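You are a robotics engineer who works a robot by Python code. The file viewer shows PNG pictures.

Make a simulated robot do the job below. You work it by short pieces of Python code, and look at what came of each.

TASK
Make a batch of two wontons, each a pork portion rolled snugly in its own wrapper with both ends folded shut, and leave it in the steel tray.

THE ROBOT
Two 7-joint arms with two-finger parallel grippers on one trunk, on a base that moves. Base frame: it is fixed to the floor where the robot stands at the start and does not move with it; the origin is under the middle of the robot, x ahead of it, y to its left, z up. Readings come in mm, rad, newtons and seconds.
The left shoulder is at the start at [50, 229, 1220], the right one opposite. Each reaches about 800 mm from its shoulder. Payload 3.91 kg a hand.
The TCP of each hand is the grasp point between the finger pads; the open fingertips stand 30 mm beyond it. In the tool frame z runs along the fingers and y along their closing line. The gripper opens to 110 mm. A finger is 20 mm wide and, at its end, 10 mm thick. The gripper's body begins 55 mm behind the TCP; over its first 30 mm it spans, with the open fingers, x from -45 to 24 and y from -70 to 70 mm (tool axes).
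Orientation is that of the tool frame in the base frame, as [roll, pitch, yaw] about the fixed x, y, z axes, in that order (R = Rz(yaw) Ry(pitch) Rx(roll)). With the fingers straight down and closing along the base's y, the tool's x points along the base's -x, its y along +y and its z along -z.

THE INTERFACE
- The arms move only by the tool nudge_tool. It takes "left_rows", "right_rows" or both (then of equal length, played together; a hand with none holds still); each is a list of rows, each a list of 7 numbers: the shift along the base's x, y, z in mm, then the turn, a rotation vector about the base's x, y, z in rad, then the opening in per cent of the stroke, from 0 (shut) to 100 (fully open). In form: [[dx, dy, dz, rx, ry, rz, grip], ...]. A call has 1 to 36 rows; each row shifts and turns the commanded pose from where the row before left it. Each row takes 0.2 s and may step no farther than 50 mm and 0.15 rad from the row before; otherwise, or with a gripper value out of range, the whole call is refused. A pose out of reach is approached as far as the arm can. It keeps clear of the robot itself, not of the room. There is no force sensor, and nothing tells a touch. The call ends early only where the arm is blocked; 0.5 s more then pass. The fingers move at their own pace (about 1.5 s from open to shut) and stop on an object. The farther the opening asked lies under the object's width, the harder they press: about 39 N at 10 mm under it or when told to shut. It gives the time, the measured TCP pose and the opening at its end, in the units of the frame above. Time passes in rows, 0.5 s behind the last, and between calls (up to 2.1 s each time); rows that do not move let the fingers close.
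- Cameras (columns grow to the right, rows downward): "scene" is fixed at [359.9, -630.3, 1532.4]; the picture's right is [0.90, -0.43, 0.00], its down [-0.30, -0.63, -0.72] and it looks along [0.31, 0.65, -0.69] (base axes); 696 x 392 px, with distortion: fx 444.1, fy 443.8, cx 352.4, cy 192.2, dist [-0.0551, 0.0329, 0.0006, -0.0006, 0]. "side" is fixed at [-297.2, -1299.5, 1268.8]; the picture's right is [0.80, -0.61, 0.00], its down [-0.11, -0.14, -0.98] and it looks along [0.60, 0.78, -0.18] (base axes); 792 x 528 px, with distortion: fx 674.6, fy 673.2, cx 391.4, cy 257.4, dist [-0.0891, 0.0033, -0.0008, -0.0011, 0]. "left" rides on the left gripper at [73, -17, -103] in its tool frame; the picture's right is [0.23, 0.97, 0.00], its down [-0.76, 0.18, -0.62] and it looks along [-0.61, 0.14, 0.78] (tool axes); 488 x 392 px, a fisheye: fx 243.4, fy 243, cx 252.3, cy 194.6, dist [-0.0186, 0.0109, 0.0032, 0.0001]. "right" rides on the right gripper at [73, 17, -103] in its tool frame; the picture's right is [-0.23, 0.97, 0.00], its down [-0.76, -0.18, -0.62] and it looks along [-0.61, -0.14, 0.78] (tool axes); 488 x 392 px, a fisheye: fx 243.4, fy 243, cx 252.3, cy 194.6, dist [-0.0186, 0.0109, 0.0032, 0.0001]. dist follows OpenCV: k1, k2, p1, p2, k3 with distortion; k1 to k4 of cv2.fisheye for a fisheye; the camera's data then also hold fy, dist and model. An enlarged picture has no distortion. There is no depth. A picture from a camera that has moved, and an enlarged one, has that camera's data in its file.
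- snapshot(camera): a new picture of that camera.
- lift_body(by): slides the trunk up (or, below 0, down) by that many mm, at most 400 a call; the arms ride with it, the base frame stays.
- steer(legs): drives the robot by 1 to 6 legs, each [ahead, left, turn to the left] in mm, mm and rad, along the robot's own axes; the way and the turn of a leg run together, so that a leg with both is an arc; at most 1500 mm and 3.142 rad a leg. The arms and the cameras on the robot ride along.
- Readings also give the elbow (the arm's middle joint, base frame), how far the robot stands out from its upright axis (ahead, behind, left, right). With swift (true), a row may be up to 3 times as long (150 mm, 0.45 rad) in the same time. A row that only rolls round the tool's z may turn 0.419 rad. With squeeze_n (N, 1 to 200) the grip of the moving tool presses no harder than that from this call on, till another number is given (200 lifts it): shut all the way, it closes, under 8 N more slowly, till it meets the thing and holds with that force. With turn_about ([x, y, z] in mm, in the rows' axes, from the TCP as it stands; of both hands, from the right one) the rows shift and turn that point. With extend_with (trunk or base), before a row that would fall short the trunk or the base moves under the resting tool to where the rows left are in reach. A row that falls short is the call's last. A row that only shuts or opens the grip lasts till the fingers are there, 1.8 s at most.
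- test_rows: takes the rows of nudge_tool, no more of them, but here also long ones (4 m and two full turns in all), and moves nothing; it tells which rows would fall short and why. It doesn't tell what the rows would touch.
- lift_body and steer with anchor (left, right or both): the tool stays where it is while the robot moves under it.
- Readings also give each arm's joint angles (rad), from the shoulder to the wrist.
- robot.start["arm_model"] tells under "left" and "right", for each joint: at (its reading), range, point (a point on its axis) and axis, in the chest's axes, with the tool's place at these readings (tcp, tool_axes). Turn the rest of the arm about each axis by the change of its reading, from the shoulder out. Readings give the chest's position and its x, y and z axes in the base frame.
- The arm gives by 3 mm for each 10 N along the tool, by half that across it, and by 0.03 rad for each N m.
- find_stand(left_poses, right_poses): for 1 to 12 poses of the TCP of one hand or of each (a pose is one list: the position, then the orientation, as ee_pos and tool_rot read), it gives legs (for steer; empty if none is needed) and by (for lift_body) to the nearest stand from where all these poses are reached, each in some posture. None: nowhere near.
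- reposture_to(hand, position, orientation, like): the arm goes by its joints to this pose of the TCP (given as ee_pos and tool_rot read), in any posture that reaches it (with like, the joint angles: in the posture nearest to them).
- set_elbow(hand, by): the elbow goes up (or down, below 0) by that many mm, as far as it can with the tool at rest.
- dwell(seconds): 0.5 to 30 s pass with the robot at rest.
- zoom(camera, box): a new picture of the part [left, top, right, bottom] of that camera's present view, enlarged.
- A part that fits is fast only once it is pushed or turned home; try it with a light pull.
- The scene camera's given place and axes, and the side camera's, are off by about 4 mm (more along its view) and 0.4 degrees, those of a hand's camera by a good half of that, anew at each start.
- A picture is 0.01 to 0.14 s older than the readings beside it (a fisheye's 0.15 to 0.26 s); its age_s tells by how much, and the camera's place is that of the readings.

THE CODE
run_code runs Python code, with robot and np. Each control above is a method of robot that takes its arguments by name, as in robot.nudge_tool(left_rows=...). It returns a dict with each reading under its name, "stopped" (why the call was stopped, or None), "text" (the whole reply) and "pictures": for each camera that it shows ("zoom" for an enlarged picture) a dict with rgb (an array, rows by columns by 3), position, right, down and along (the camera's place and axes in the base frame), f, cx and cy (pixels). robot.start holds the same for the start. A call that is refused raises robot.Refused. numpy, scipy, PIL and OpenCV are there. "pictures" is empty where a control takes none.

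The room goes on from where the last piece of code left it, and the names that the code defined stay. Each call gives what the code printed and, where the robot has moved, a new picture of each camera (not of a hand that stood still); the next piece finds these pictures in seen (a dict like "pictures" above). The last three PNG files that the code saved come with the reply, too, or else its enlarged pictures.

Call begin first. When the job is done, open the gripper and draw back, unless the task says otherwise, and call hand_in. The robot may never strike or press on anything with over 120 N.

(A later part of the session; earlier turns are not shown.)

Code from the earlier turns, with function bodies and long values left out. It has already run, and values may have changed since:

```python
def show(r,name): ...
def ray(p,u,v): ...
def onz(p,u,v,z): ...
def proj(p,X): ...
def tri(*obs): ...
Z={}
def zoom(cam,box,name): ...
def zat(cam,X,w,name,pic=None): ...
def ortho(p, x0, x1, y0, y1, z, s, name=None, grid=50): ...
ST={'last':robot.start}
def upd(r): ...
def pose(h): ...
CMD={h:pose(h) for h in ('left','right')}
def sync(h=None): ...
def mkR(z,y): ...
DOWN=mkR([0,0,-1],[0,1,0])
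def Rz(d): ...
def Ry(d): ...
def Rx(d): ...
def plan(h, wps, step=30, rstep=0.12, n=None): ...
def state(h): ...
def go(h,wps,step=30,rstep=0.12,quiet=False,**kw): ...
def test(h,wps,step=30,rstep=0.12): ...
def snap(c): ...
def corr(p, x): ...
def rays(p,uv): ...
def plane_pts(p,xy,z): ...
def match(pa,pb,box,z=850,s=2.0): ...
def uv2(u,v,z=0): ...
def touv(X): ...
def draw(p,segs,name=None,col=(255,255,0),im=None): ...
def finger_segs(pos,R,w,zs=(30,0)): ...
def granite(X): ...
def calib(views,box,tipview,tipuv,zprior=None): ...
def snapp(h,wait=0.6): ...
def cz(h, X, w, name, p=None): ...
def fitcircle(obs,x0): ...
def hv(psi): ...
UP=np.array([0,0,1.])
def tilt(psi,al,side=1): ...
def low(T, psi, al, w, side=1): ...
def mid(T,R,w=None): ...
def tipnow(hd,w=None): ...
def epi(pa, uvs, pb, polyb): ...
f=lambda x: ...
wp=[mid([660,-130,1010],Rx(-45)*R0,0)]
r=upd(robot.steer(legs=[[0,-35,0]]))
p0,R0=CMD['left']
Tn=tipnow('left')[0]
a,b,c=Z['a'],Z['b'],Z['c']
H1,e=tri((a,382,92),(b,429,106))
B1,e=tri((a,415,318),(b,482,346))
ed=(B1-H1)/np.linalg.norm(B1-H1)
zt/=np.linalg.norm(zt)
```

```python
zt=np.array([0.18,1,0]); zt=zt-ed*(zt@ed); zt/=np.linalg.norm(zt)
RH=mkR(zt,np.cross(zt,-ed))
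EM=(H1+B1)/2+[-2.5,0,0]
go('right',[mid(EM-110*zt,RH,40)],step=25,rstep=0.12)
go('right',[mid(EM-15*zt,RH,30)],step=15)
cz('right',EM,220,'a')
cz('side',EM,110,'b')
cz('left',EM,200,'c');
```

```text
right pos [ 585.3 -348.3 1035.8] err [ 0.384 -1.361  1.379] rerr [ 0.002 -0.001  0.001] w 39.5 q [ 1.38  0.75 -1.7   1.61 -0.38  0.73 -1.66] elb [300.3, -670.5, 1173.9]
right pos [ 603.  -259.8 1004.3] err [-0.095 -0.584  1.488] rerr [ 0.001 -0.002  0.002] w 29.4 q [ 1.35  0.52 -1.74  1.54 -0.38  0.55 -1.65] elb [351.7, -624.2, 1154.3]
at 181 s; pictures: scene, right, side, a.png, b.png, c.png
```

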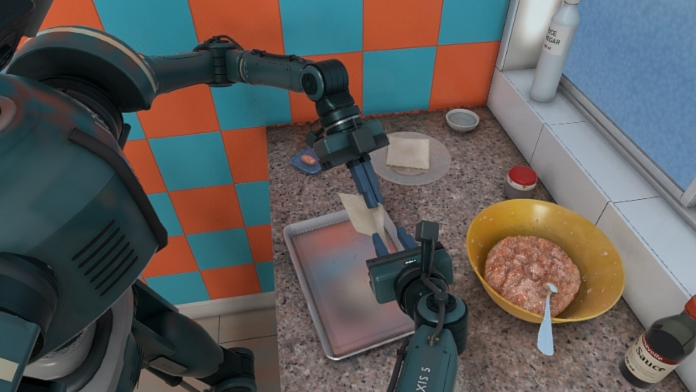

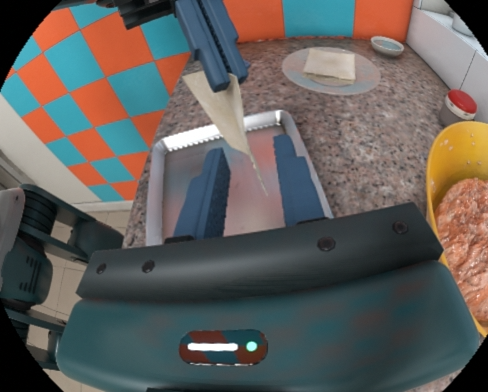

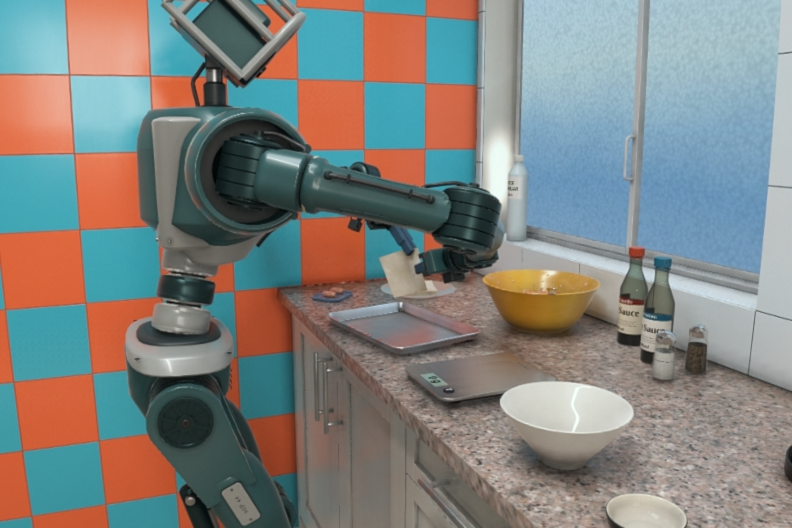

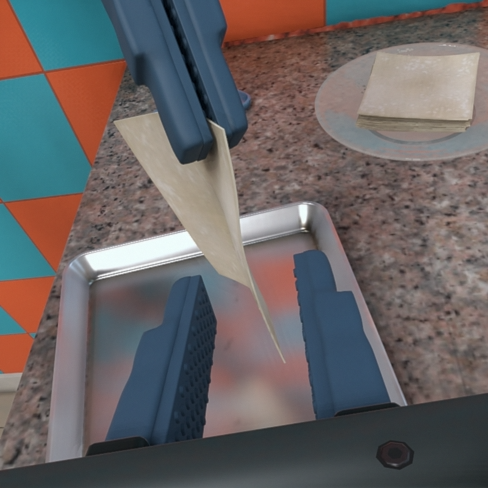

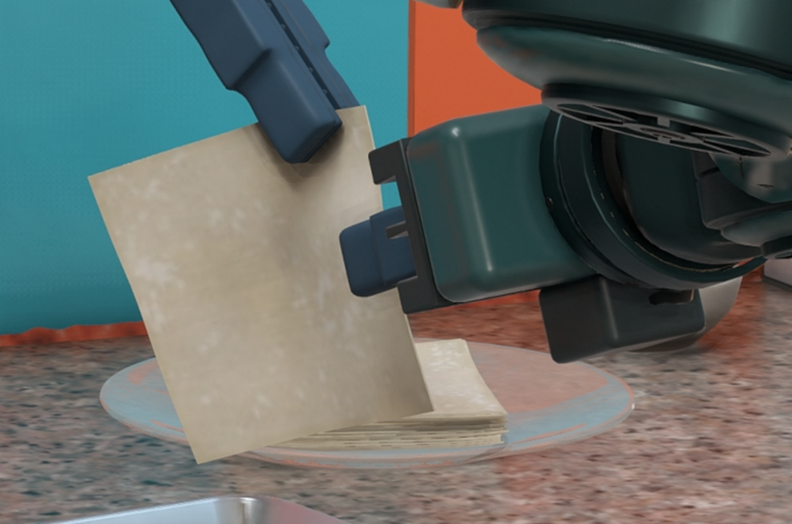

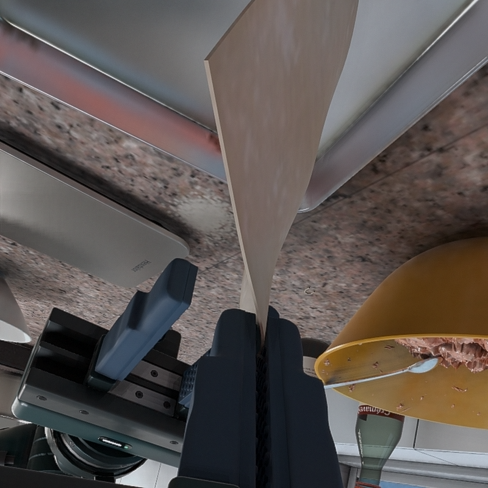

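```python
go('right',[mid(EM+9*zt,RH,30)],step=8)
go('right',[(None,None,7)],quiet=True)
go('right',[(None,None,0),(None,None,0)],squeeze_n=10)
cz('right',EM,160,'a'); state('right')
if 0.8<ST['last']['right_gripper_width']<3.5:
    go('left',[(None,None,25)])
    p0,R0=CMD['left']
    go('left',[(p0-R0.apply([0,0,40]),None,25)],step=15)
    cz('scene',EM,150,'b')
    cz('side',EM,140,'c')
```

```text
right pos [ 608.1 -238.8  995.5] err [ 0.413 -1.745  0.674] rerr [ 0.004 -0.002  0.001] w 29.4 q [ 1.33  0.46 -1.74  1.51 -0.39  0.52 -1.64] elb [361.4, -610.9, 1145.5]
right pos [ 607.9 -238.9  995.6] err [ 0.213 -1.845  0.774] rerr [ 0.004 -0.002  0.001] w 1.8 q [ 1.33  0.46 -1.74  1.51 -0.39  0.52 -1.64] elb [361.4, -610.9, 1145.5]
right pos [ 607.9 -239.   995.6] err [ 0.213 -1.945  0.774] rerr [ 0.004 -0.002  0.001] w 1.8 q [ 1.33  0.46 -1.74  1.51 -0.39  0.52 -1.64] elb [361.4, -610.9, 1145.5]
left pos [ 607.8 -168.6 1041.2] err [ 0.605  0.598 -0.234] rerr [-0.001  0.    -0.001] w 24.8 q [ 0.85  1.02 -0.86  2.09  1.49 -1.06 -0.2 ] elb [464.2, 226.6, 1113.3]
left pos [ 603.6 -140.9 1069.6] err [ 0.146  0.563 -0.413] rerr [-0.     0.    -0.001] w 24.8 q [ 0.86  1.11 -0.79  2.13  1.61 -1.09 -0.23] elb [450.0, 247.7, 1133.3]
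at 189 s; pictures: scene, right, left, side, a.png, b.png, c.png
```

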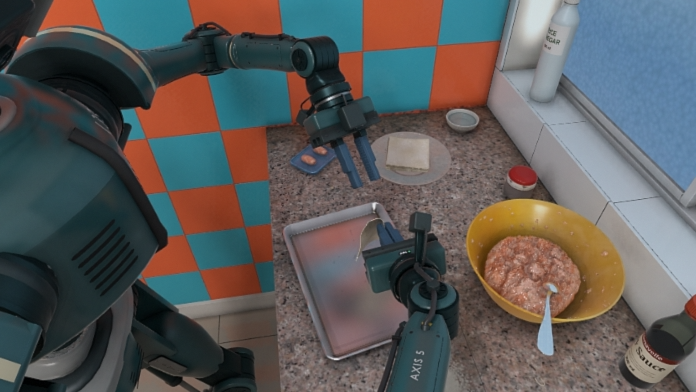

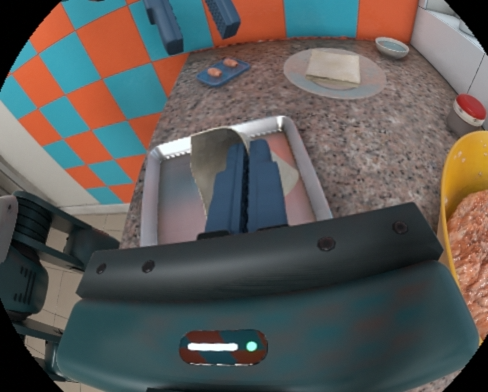

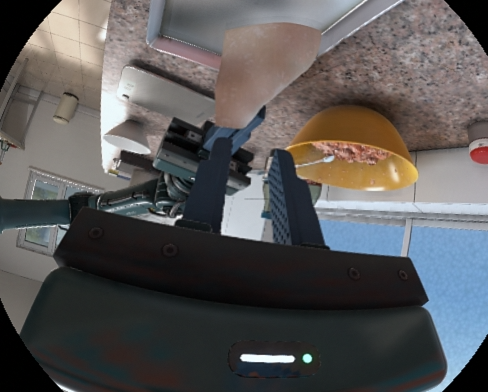

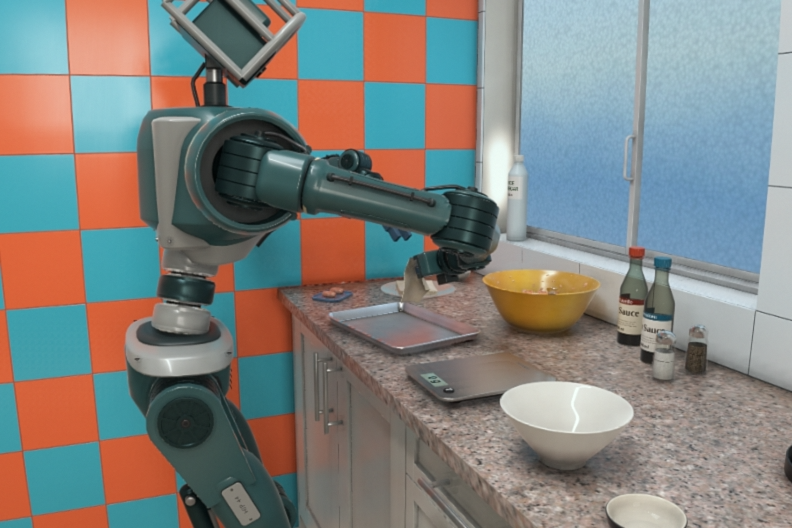

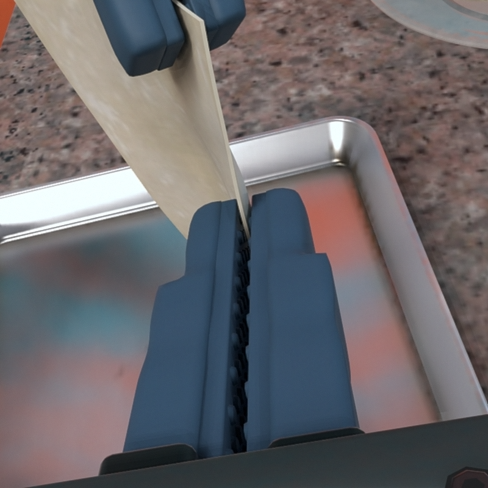

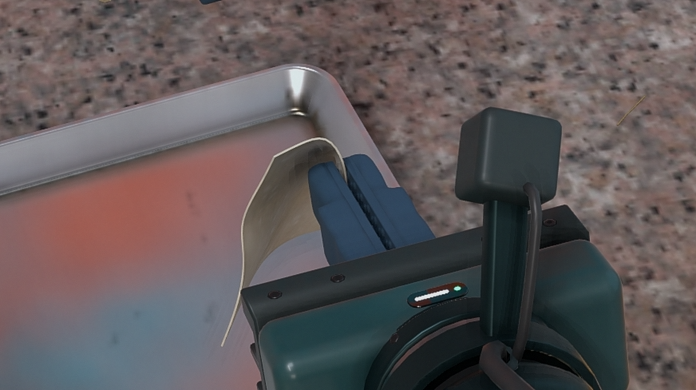

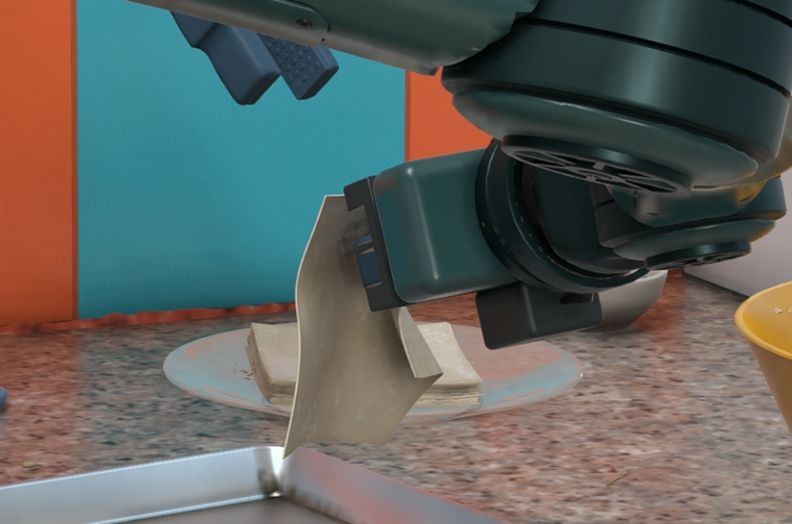

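```python
go('left',[([620,60,1030],Rz(-60)*DOWN,25)],step=30); print(ST['last']['stands out'])
TH=-4.5   # tray heading
RD=Rz(TH+180)*DOWN
R1=mkR([0,0,-1],RH.apply([0,1,0]))
wp=[mid([600,-215,985],R1,0),mid([580,-180,975],RD,0)]
test('right',wp,step=20,rstep=0.1)
go('right',wp,step=20,rstep=0.1)
upd(robot.dwell(seconds=1))
Tn=tipnow('right')[0]
cz('right',Tn-UP*40,240,'a')
cz('side',Tn-UP*40,140,'b')
cz('scene',Tn-UP*50,170,'c');
```

```text
left pos [ 620.7   60.8 1030.9] err [0.7 0.8 0.9] rerr [-0.002  0.002  0.002] w 24.8 q [ 0.96  1.31 -0.89  1.99  1.48 -1.71 -0.15] elb [418.9, 281.5, 1177.5]
[526.0, 295.0, 592.0, 413.0]
28 every row is in reach
right pos [ 581.2 -180.9 1007.4] err [ 1.2 -0.9  2.4] rerr [ 0.002 -0.002 -0.   ] w 1.8 q [ 1.93 -0.24 -2.1   1.29 -1.02  1.12  1.11] elb [426.3, -408.0, 1313.9]
at 202 s; pictures: scene, right, left, side, a.png, b.png, c.png
```

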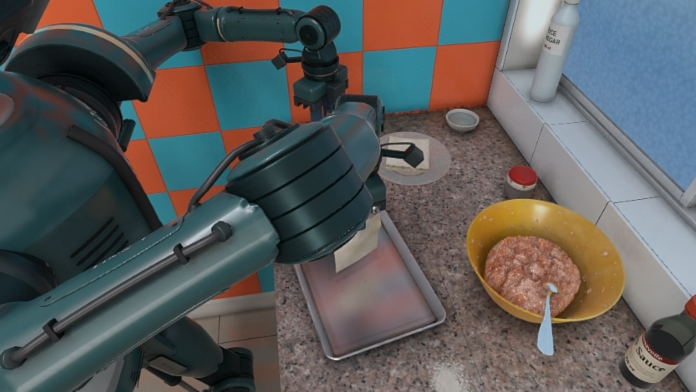

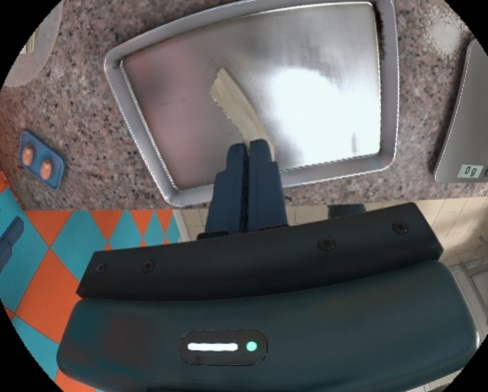

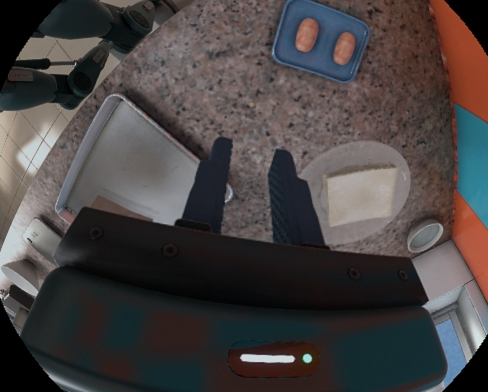

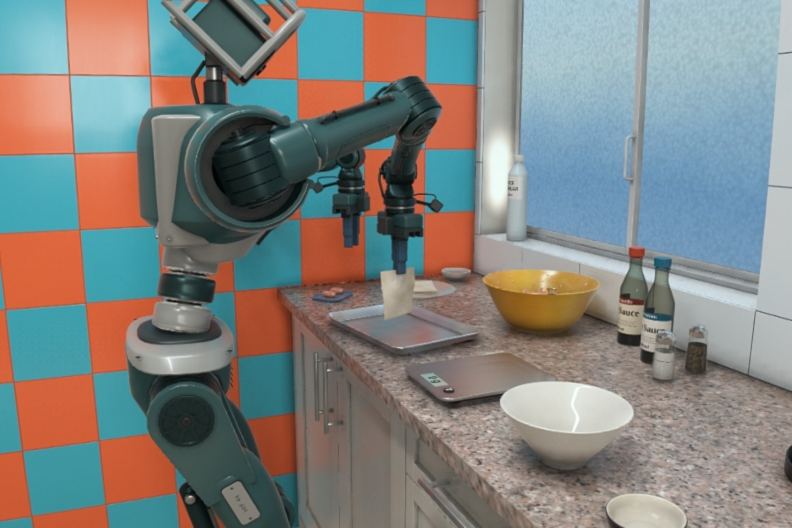

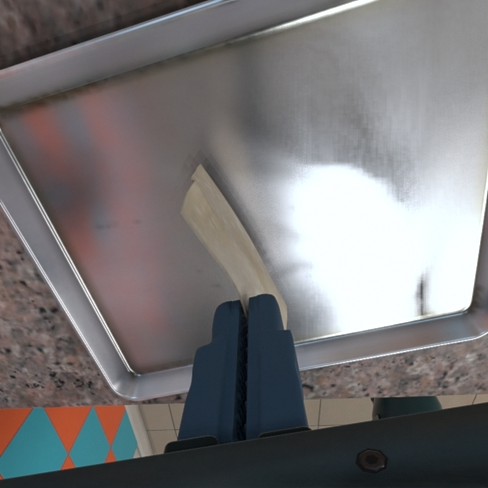

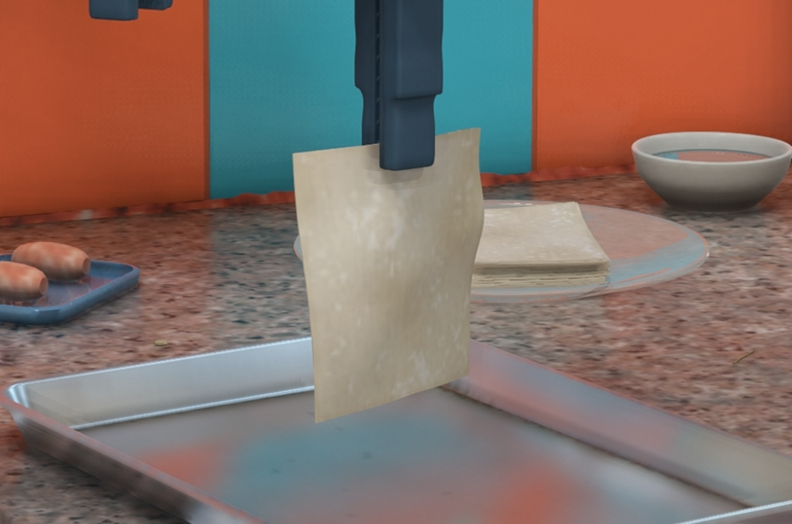

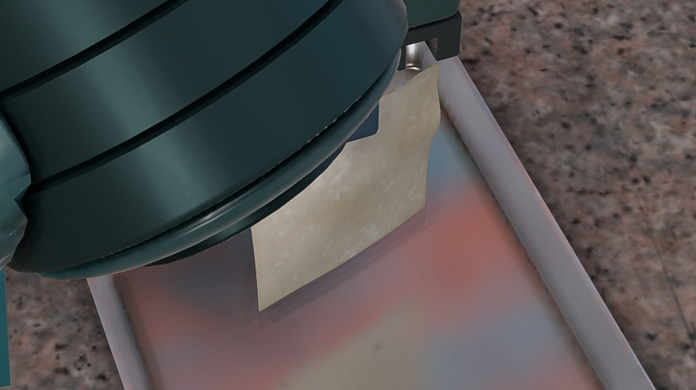

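```python
TC=np.array([578.,-188,0]); AX=hv(TH); DY=hv(TH+90)
ZT=851.5
def tp(a,d,z): return TC+a*AX+d*DY+UP*(ZT+z)
def totray(X): X=np.array(X)-TC; return np.array([X@AX,X@DY,X[2]-ZT])
def rt(al): return tilt(TH+90,al,-1)[0]
def rmid(a,d,z,al,w=None): return mid(tp(a,d,z),rt(al),w)
print(np.round(rt(0).as_matrix(),2),np.round(RD.as_matrix(),2))
r=upd(robot.set_elbow(hand='right',by=-130)); print(r['right_elbow'],r['right_joint angles'])
wp=[rmid(0,25,100,20,0),rmid(0,15,80,30,0),rmid(0,-15,55,35,0),rmid(0,-50,32,40,0),rmid(0,-75,18,42,0)]
test('right',wp,step=10,rstep=0.08)
go('right',wp,step=6,rstep=0.06)
cz('right',tp(0,-45,5),240,'a')
cz('side',tp(0,-45,5),140,'b')
cz('scene',tp(0,-45,5),170,'c');
```

```text
[[ 1.   -0.08  0.  ]
 [-0.08 -1.   -0.  ]
 [ 0.    0.   -1.  ]] [[ 1.   -0.08  0.  ]
 [-0.08 -1.    0.  ]
 [-0.    0.   -1.  ]]
[435.2, -444.8, 1187.5] [1.456, -0.131, -1.504, 1.293, -1.703, 1.616, 1.211]
21 every row is in reach
right pos [ 572.5 -283.3  893.7] err [ 1.959 -0.519  1.906] rerr [-0.001 -0.005 -0.001] w 1.8 q [ 0.96  0.44 -1.29  1.52 -1.55  1.03  0.63] elb [322.0, -597.7, 1055.9]
at 212 s; pictures: scene, right, side, a.png, b.png, c.png
```

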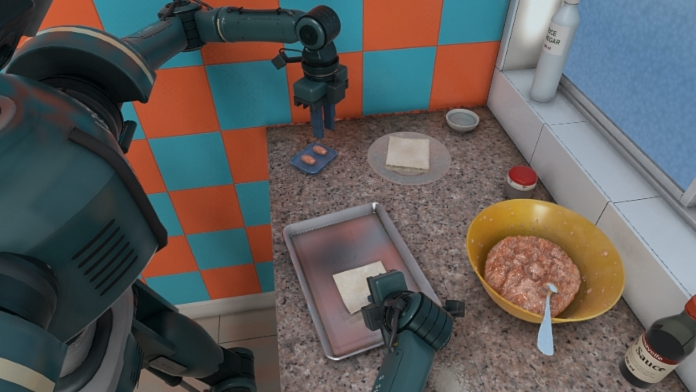

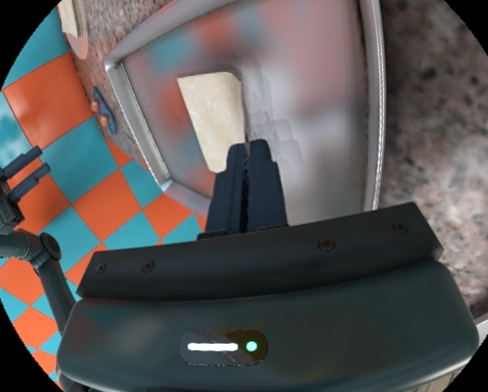

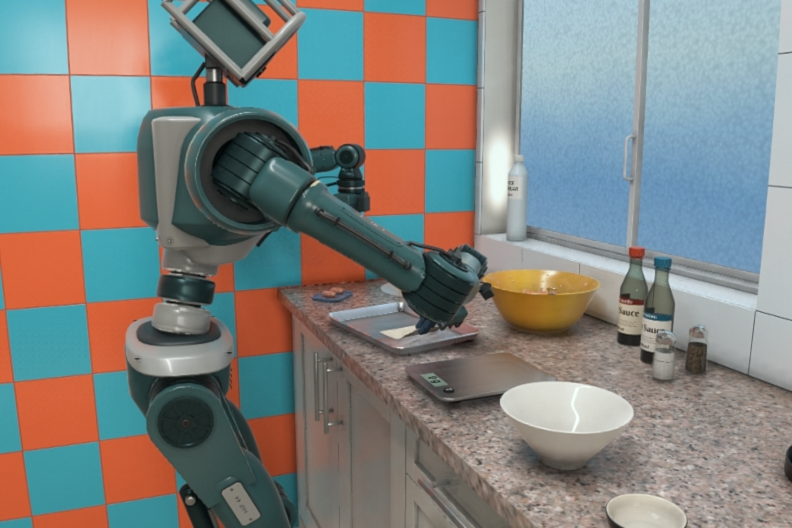

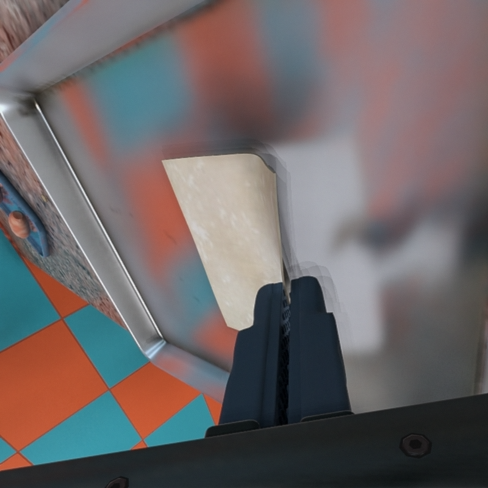

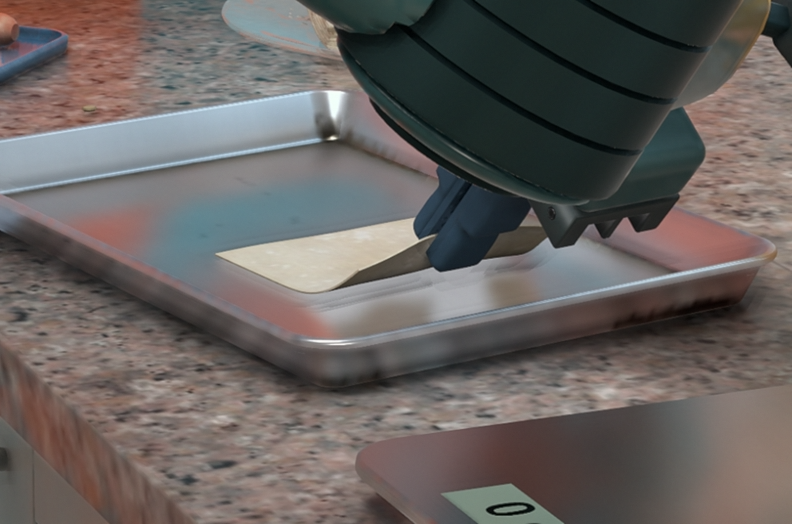

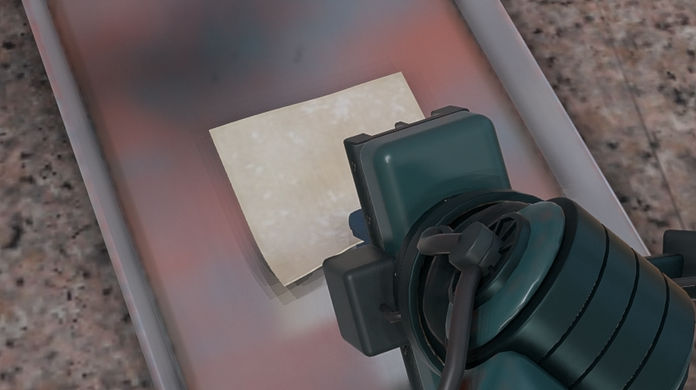

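```python
a,b,c=Z['a'],Z['b'],Z['c']
X,e=tri((c,209,130),(b,215,254),(a,227,326)); print('tail near',totray(X),e)
X,e=tri((c,401,72),(a,162,160)); print('tail far',totray(X),e)
X,e=tri((c,286,286),(b,335,289)); print('lip near',totray(X),e)
X,e=tri((a,276,175),(b,547,238)); print('lip far',totray(X),e)
print('tip',totray(tipnow('right')[0]))
go('left',[([628,150,950],Rz(-60)*DOWN,60)],step=20); print(ST['last']['stands out'])
cz('left',[635,165,860],170,'a')
go('left',[([628,150,950],Rz(25)*DOWN,60)],step=20); print(ST['last']['stands out'])
cz('left',[635,165,860],170,'b')
cz('scene',[635,165,860],70,'c');
```

```text
tail near [-45.771  12.85    0.231] [0.2, 0.3, 0.5]
tail far [51.546 13.236 -1.281] [0.1, 0.1]
lip near [-45.693 -78.052   9.14 ] [4.0, 4.0]
lip far [ 46.653 -79.555  14.362] [1.0, 1.0]
tip [  2.236 -75.018  20.878]
left pos [628.9 150.8 949.3] err [ 0.9  0.8 -0.7] rerr [ 0.005 -0.     0.001] w 59.8 q [ 0.77  1.49 -0.98  1.84  1.45 -1.39 -0.42] elb [377.9, 307.4, 1196.4]
[554.0, 295.0, 595.0, 414.0]
left pos [628.8 150.6 949.1] err [ 0.8  0.6 -0.9] rerr [0.003 0.002 0.001] w 59.8 q [ 0.73  1.48 -0.94  1.84  1.45 -1.4   1.06] elb [377.9, 307.3, 1193.5]
[554.0, 295.0, 595.0, 413.0]
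at 219 s; pictures: scene, left, side, a.png, b.png, c.png
```

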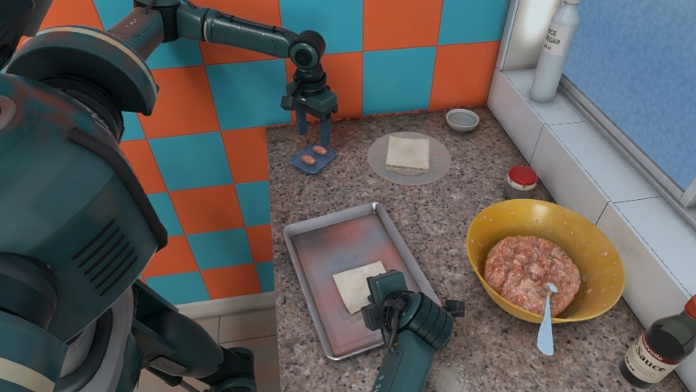

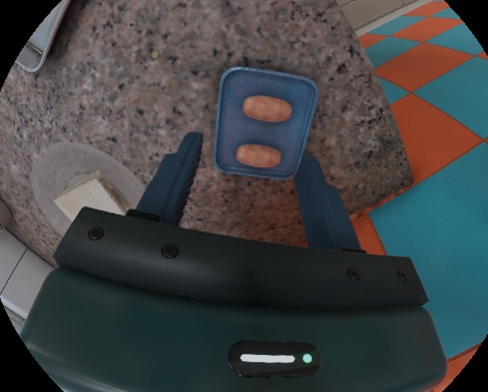

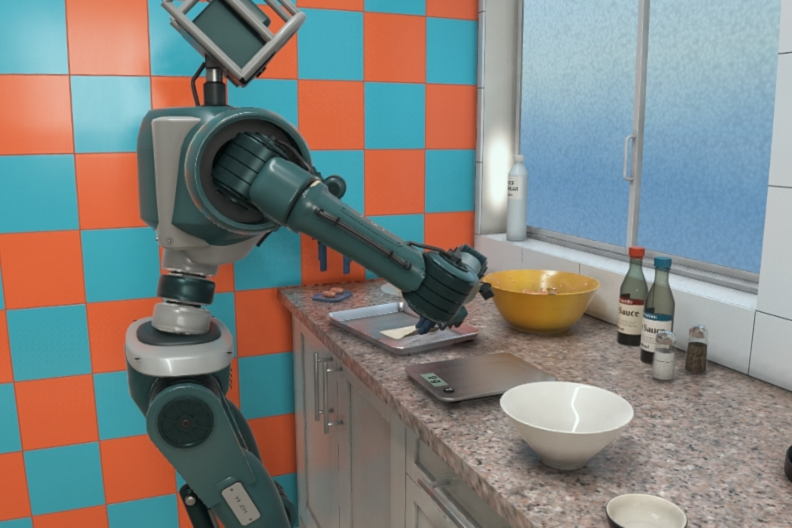

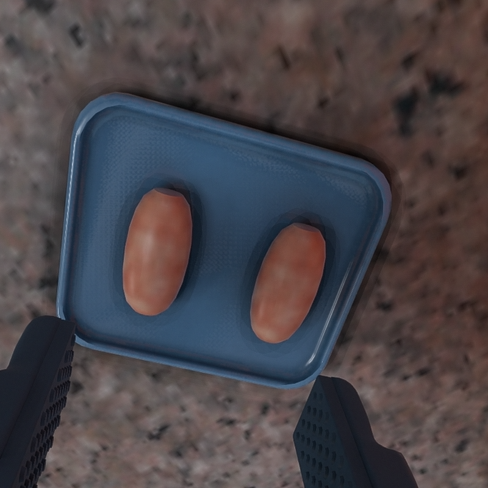

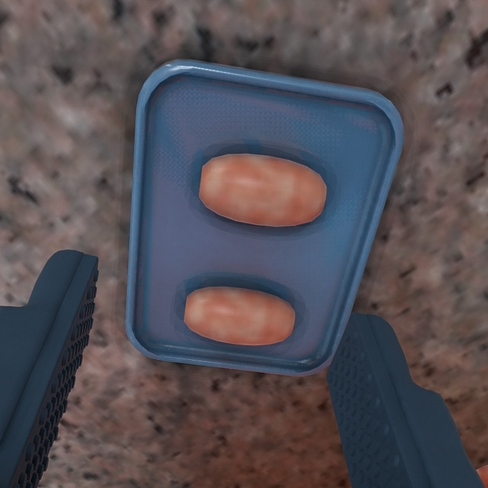

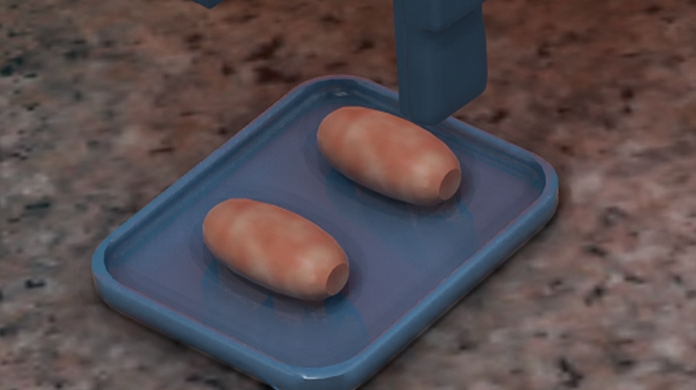

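```python
a,b,c=Z['a'],Z['b'],Z['c']
P1,e=tri((a,157,252),(b,263,190),(c,276,249)); print(P1,e)
P2,e=tri((a,288,283),(b,239,316),(c,389,156)); print(P2,e)
for P,e1,e2,s1,s2 in [(P1,(200,182),(327,196),(264,153),(262,227)),(P2,(185,309),(294,322),(241,286),(238,345))]:
    u,v=onz(b,*e1,P[2]),onz(b,*e2,P[2]); d=v-u; print('len',np.linalg.norm(d),'dir',np.degrees(np.arctan2(d[1],d[0])),(u+v)/2)
    r1,r2=ray(b,*s1)[1],ray(b,*s2)[1]; print('dia',np.arccos(r1@r2)*np.linalg.norm(P-b['position']))
print(tri((a,170,191),(c,338,279)),tri((a,310,226),(c,450,184)))
print([onz(b,*uv,858) for uv in [(165,65),(398,100),(322,372),(130,350)]])
```

```text
[611.352 154.464 858.842] [0.3, 1.0, 1.0]
[650.629 176.995 858.186] [0.4, 0.7, 0.4]
len 40.4133399176432 dir 121.74409477227833 [610.111 155.151 858.842]
dia 21.862942351424007
len 40.04327873077834 dir 120.22051689953797 [650.192 177.868 858.186]
dia 21.14988380115116
(array([617.534, 163.706, 835.69 ]), [12.6, 12.6]) (array([661.876, 190.603, 829.373]), [10.0, 10.0])
[array([601.176, 111.186, 858.   ]), array([566.997, 169.476, 858.   ]), array([650.032, 218.868, 858.   ]), array([687.376, 154.4  , 858.   ])]
at 219 s; pictures: none, as the robot has not moved
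```

```python
d=cz('side',[630,165,860],66,'a')
print(proj(d,P1),proj(d,P2),d['f']/np.linalg.norm(P1-d['position']))
```

```text
[[351.616 292.154]] [[446.55  251.726]] 4.528775230404389
at 220 s; pictures: scene, side, a.png
```

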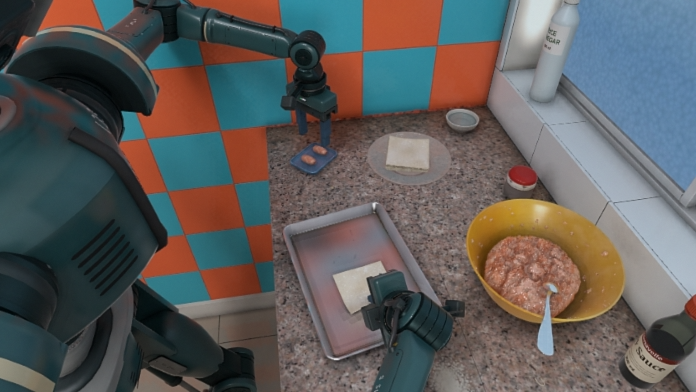

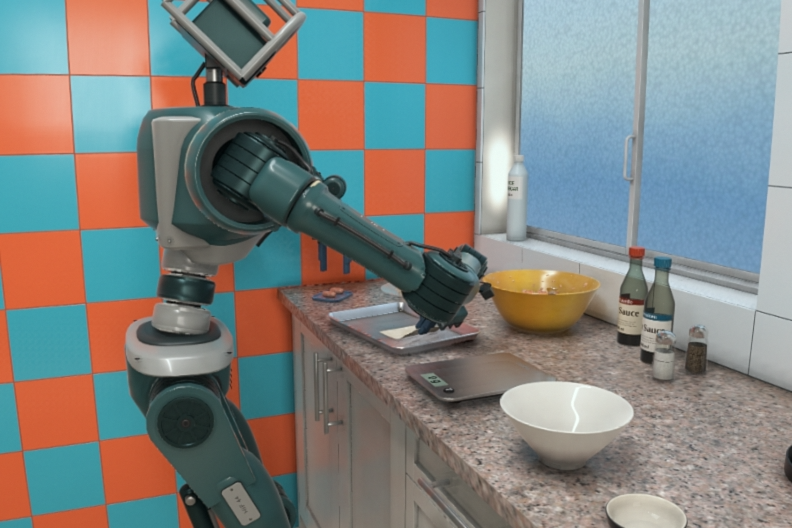

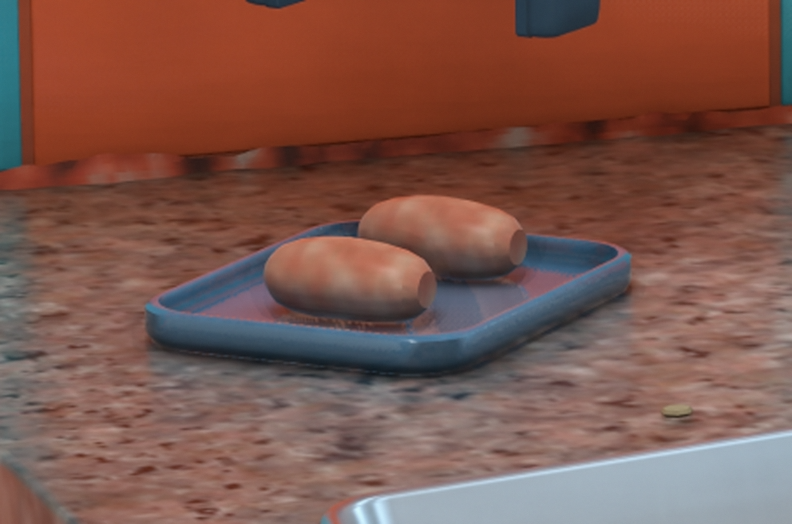

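```python
RL=Rz(TH-90)*DOWN
go('right',[rmid(0,-75,17,52,0)],step=5,rstep=0.06)
go('left',[mid([620,60,930],RL,0),mid(tp(0,75,40),RL,0),mid(tp(0,75,6),RL,0)],step=25,squeeze_n=200)
for z in [4,2.5,1.5,0.5,-0.5,-1.5,-2.5]:
    ok=go('left',[mid(tp(0,75,z),RL,0)],quiet=True); print(z,totray(tipnow('left')[0]))
    if not ok: break
P1=np.array([611.,154.5,861.5]); RP=Rz(31.5)*DOWN
go('left',[mid(tp(0,75,60),RL,52),mid(P1+UP*50,RP,52),mid(P1+UP*12,RP,52)],step=25)
cz('left',P1,150,'a')
cz('side',P1,66,'b');
```

```text
right pos [ 572.1 -286.6  889.3] err [ 1.839 -0.264  2.33 ] rerr [0.    0.001 0.001] w 1.8 q [ 0.86  0.46 -1.2   1.46 -1.39  1.    0.42] elb [308.2, -597.4, 1037.5]
left pos [ 585.4 -113.5  888.9] err [ 1.516 -0.269  1.4  ] rerr [ 0.002 -0.006 -0.   ] w 0.0 q [ 0.86  0.79 -1.17  1.92  1.07 -1.61 -0.35] elb [485.7, 169.7, 1076.5]
4 [ 2.159 75.449  6.301]
2.5 [ 1.645 75.609  2.801]
1.5 [ 0.908 76.053  2.401]
0.5 [ 1.913 75.971  1.9  ]
-0.5 [ 1.27  75.218  1.1  ]
-1.5 [ 1.27  75.218  0.9  ]
-2.5 [ 1.27  75.218  0.9  ]
left pos [610.8 155.1 903.7] err [-0.2  0.6  0.2] rerr [-0.002  0.    -0.005] w 52.2 q [ 0.55  1.49 -0.91  1.84  1.4  -1.24  1.18] elb [370.8, 311.5, 1193.9]
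at 237 s; pictures: scene, right, left, side, a.png, b.png
```

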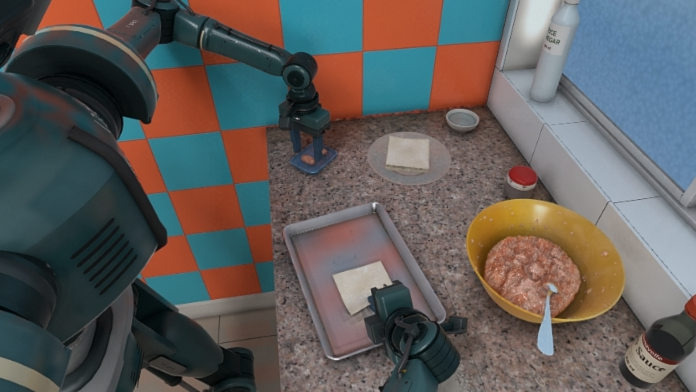

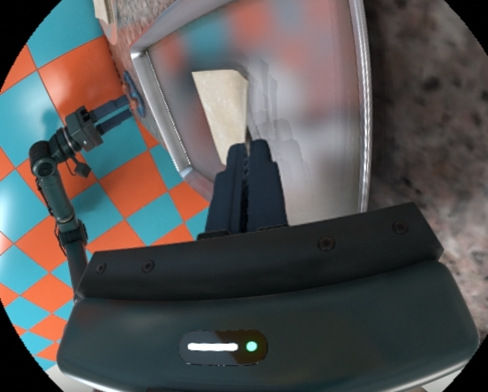

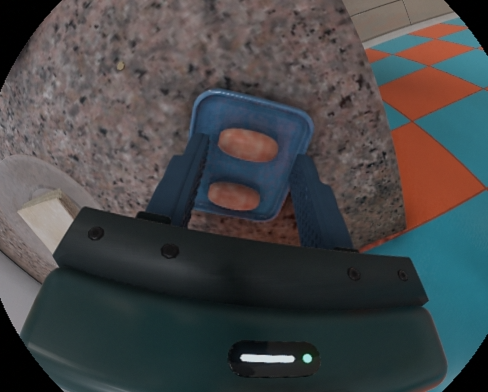

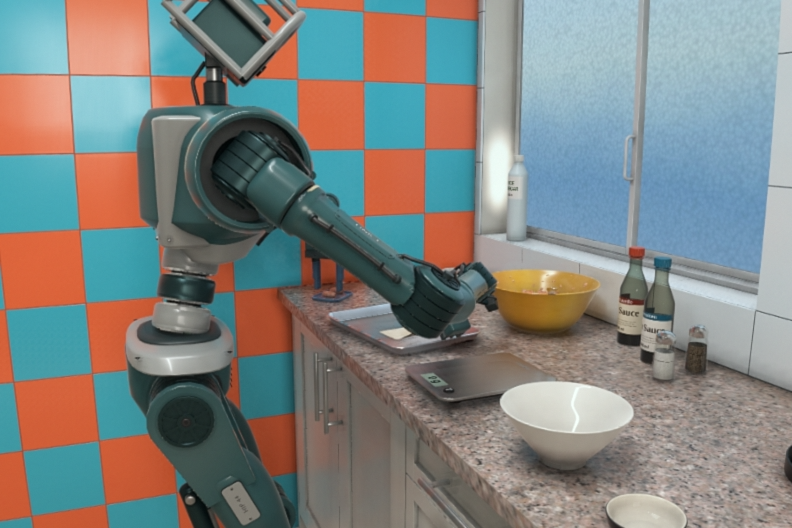

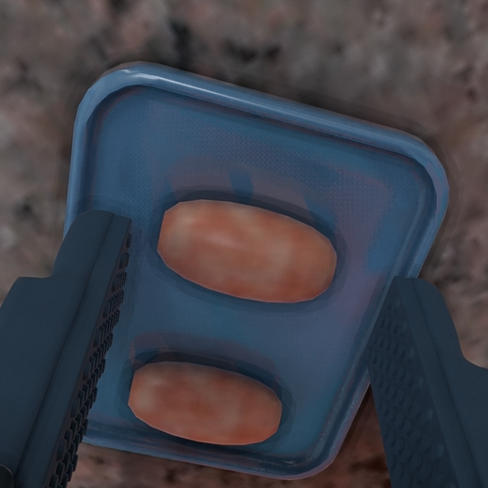

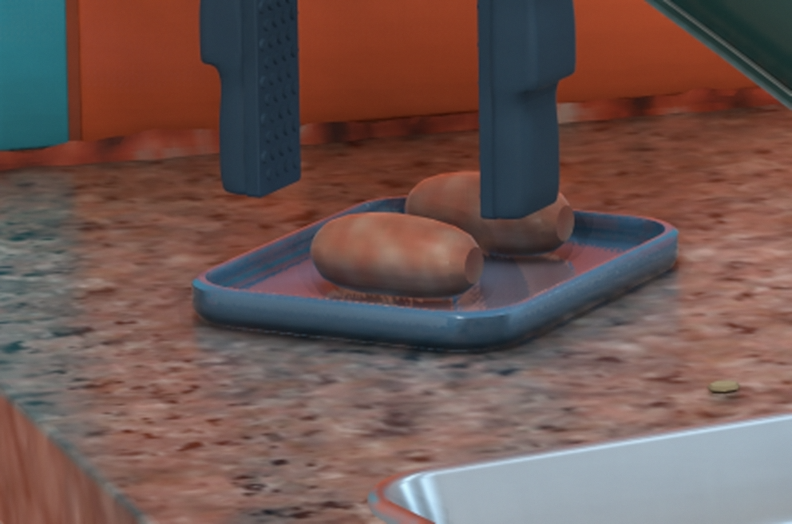

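```python
ZT=852.0
a=Z['a']; Pm=(onz(a,159,236,861.5)+onz(a,336,267,861.5))/2; print(Pm)
Pg=np.array([Pm[0],Pm[1],859.3])
go('left',[mid(Pg,RP,48)],step=5); print(tipnow('left'))
go('left',[(None,None,0),(None,None,0)],squeeze_n=3); upd(robot.dwell(seconds=1.5)); state('left')
cz('side',P1,66,'a')
go('left',[mid(Pg+UP*25,RP,0)],step=6)
cz('side',P1+UP*15,66,'b'); cz('left',Pg+UP*27,150,'c'); state('left')
```

```text
[609.2   153.753 861.5  ]
left pos [609.1 155.2 890.5] err [-0.1    1.447  1.2  ] rerr [0.001 0.004 0.004] w 48.0 q [ 0.53  1.48 -0.92  1.83  1.38 -1.22  1.2 ] elb [372.3, 306.7, 1186.5]
(array([621.584, 134.829, 860.414]), array([596.349, 175.66 , 860.587]))
left pos [609.7 155.6 890.2] err [0.5   1.847 0.9  ] rerr [0.001 0.004 0.004] w 15.2 q [ 0.53  1.48 -0.92  1.83  1.38 -1.22  1.2 ] elb [374.0, 310.0, 1186.6]
left pos [609.7 155.7 890.4] err [0.5   1.947 1.1  ] rerr [0.001 0.004 0.004] w 11.7 q [ 0.53  1.48 -0.92  1.83  1.38 -1.22  1.2 ] elb [374.0, 310.0, 1186.6]
left pos [609.4 155.3 915.9] err [0.2   1.547 1.6  ] rerr [ 0.001 -0.001  0.007] w 8.3 q [ 0.56  1.51 -0.89  1.87  1.42 -1.27  1.2 ] elb [366.4, 309.3, 1199.9]
left pos [609.2 155.3 915.7] err [0.    1.547 1.4  ] rerr [-0.001  0.001  0.005] w 7.8 q [ 0.56  1.51 -0.89  1.87  1.42 -1.27  1.2 ] elb [366.4, 309.3, 1199.9]
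at 245 s; pictures: scene, left, side, a.png, b.png, c.png
```

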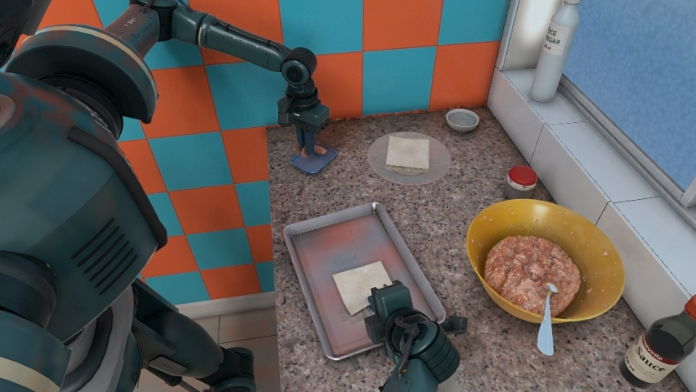

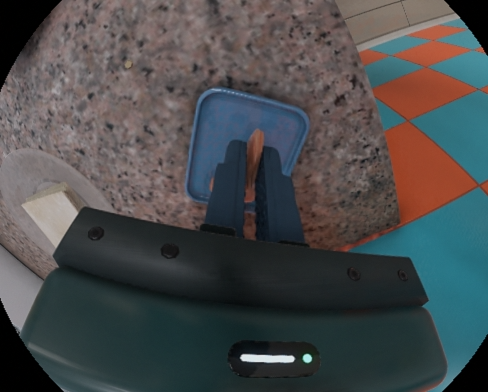

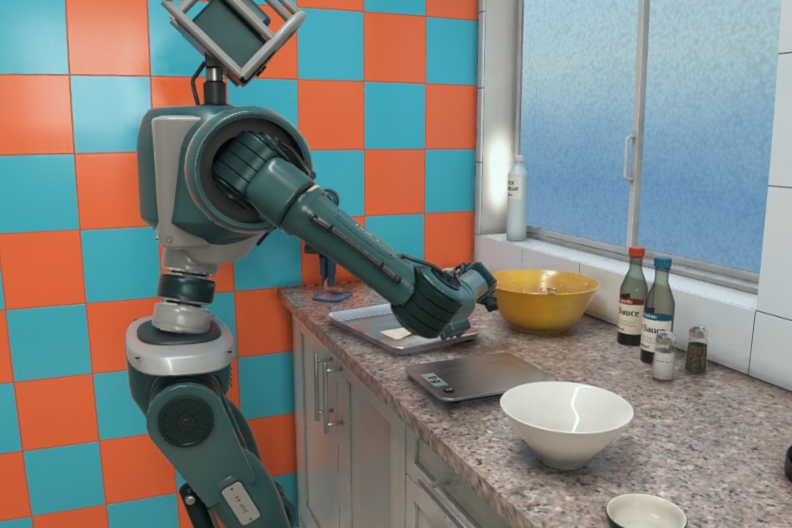

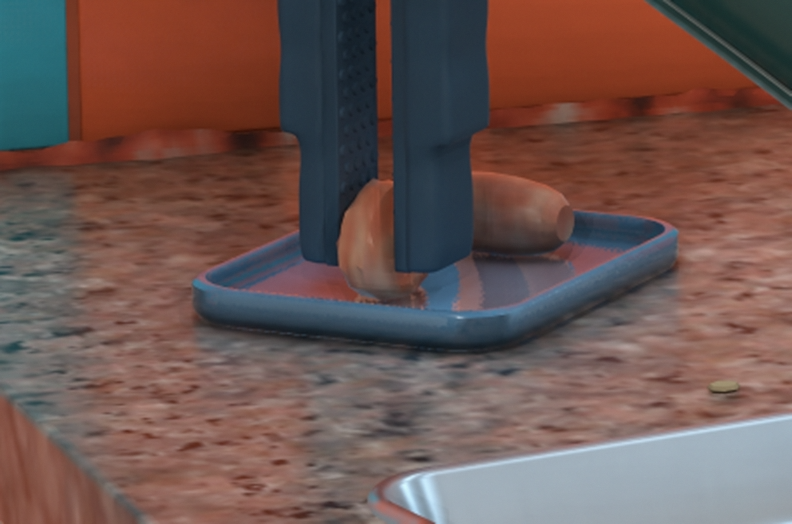

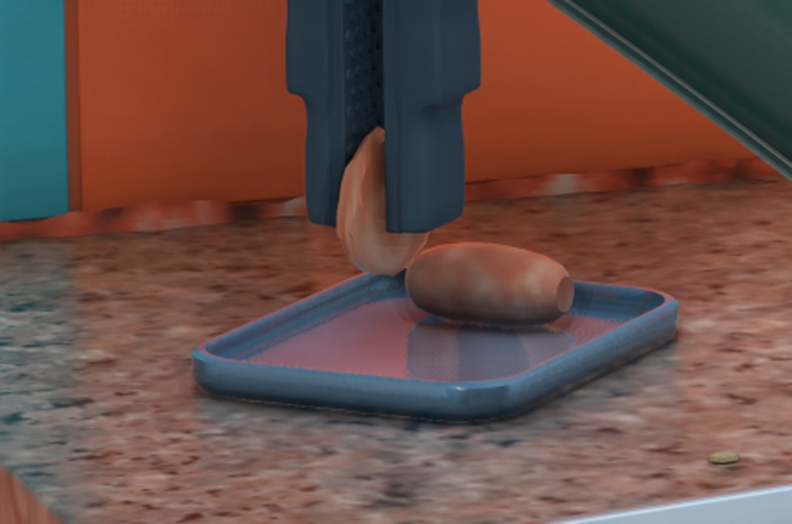

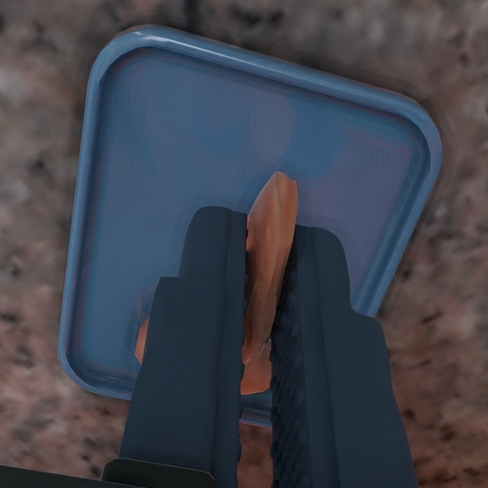

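```python
go('left',[mid(Pg+UP*3,RP,8)],step=8,squeeze_n=200)
go('left',[(None,None,20)],quiet=True)
cz('side',P1,66,'a')
go('left',[(None,None,48)],quiet=True)
upd(robot.dwell(seconds=2))
cz('side',P1,66,'b'); cz('left',P1,150,'c'); state('left')
```

```text
left pos [609.4 154.5 893.2] err [0.2   0.747 0.9  ] rerr [0.001 0.002 0.005] w 7.8 q [ 0.53  1.48 -0.91  1.84  1.38 -1.23  1.2 ] elb [373.7, 307.9, 1189.1]
left pos [609.3 154.5 893.2] err [0.1   0.747 0.9  ] rerr [0.001 0.002 0.005] w 47.8 q [ 0.53  1.48 -0.91  1.84  1.38 -1.23  1.2 ] elb [373.7, 307.9, 1189.1]
at 251 s; pictures: scene, left, side, a.png, b.png, c.png
```

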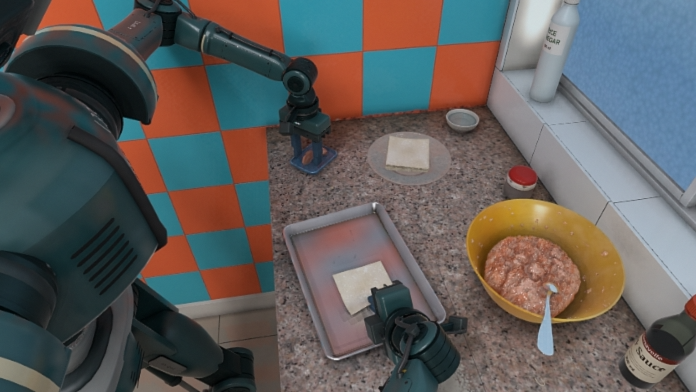

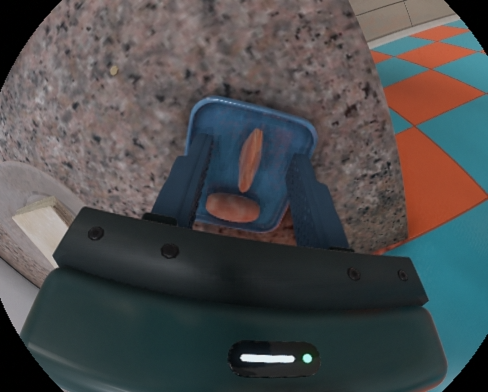

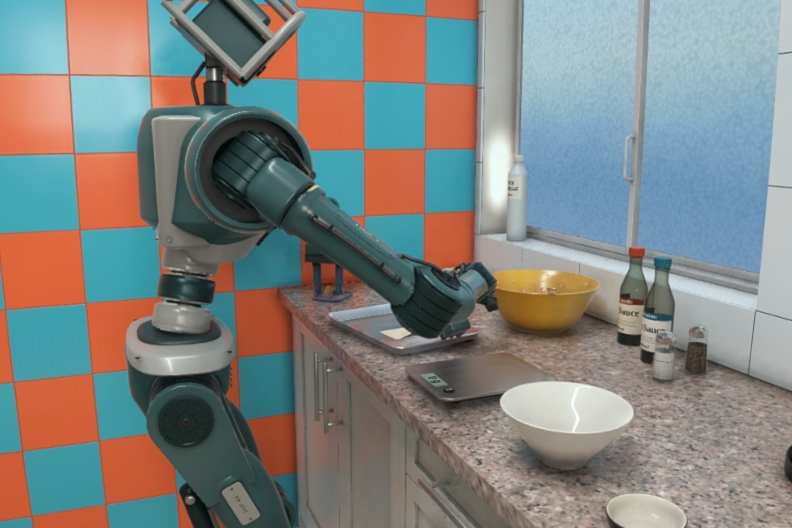

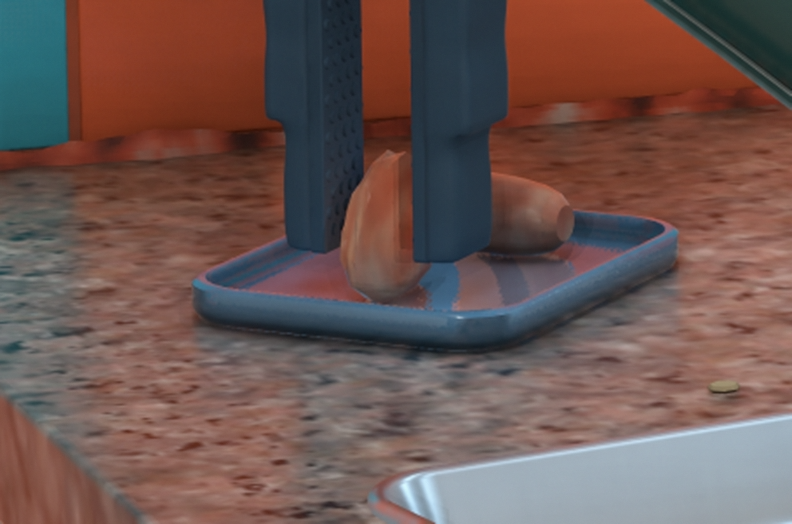

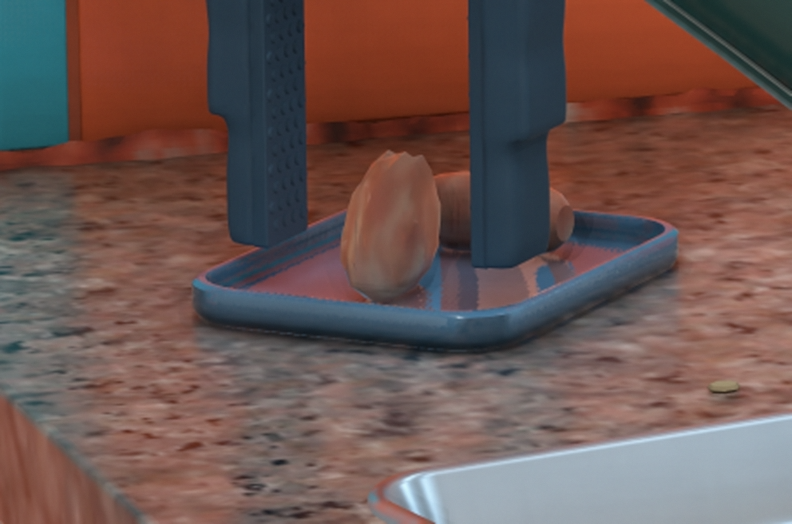

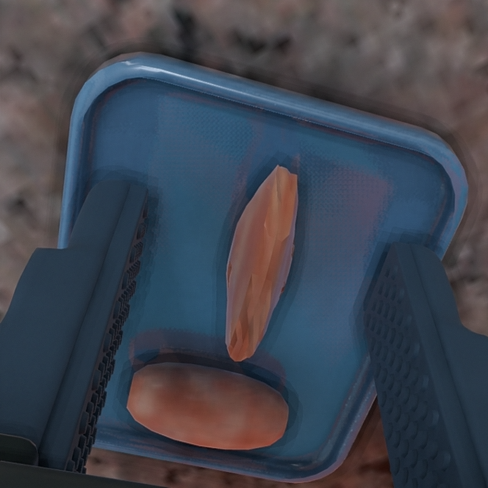

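```python
RP2=Rz(-58.5)*DOWN
go('left',[mid(Pg+UP*45,RP,48),mid(Pg+UP*45,RP2,44),mid(Pg+UP*32,RP2,44)],step=15)
b=cz('left',P1+UP*8,150,'a'); cz('scene',P1+UP*8,60,'b'); cz('side',P1+UP*8,66,'c');
```

```text
left pos [609.3 154.6 922.5] err [0.1   0.847 1.2  ] rerr [-0.001  0.003 -0.001] w 43.9 q [ 0.53  1.52 -0.85  1.88  1.43 -1.28 -0.38] elb [370.0, 312.9, 1201.6]
at 257 s; pictures: scene, left, side, a.png, b.png, c.png
```

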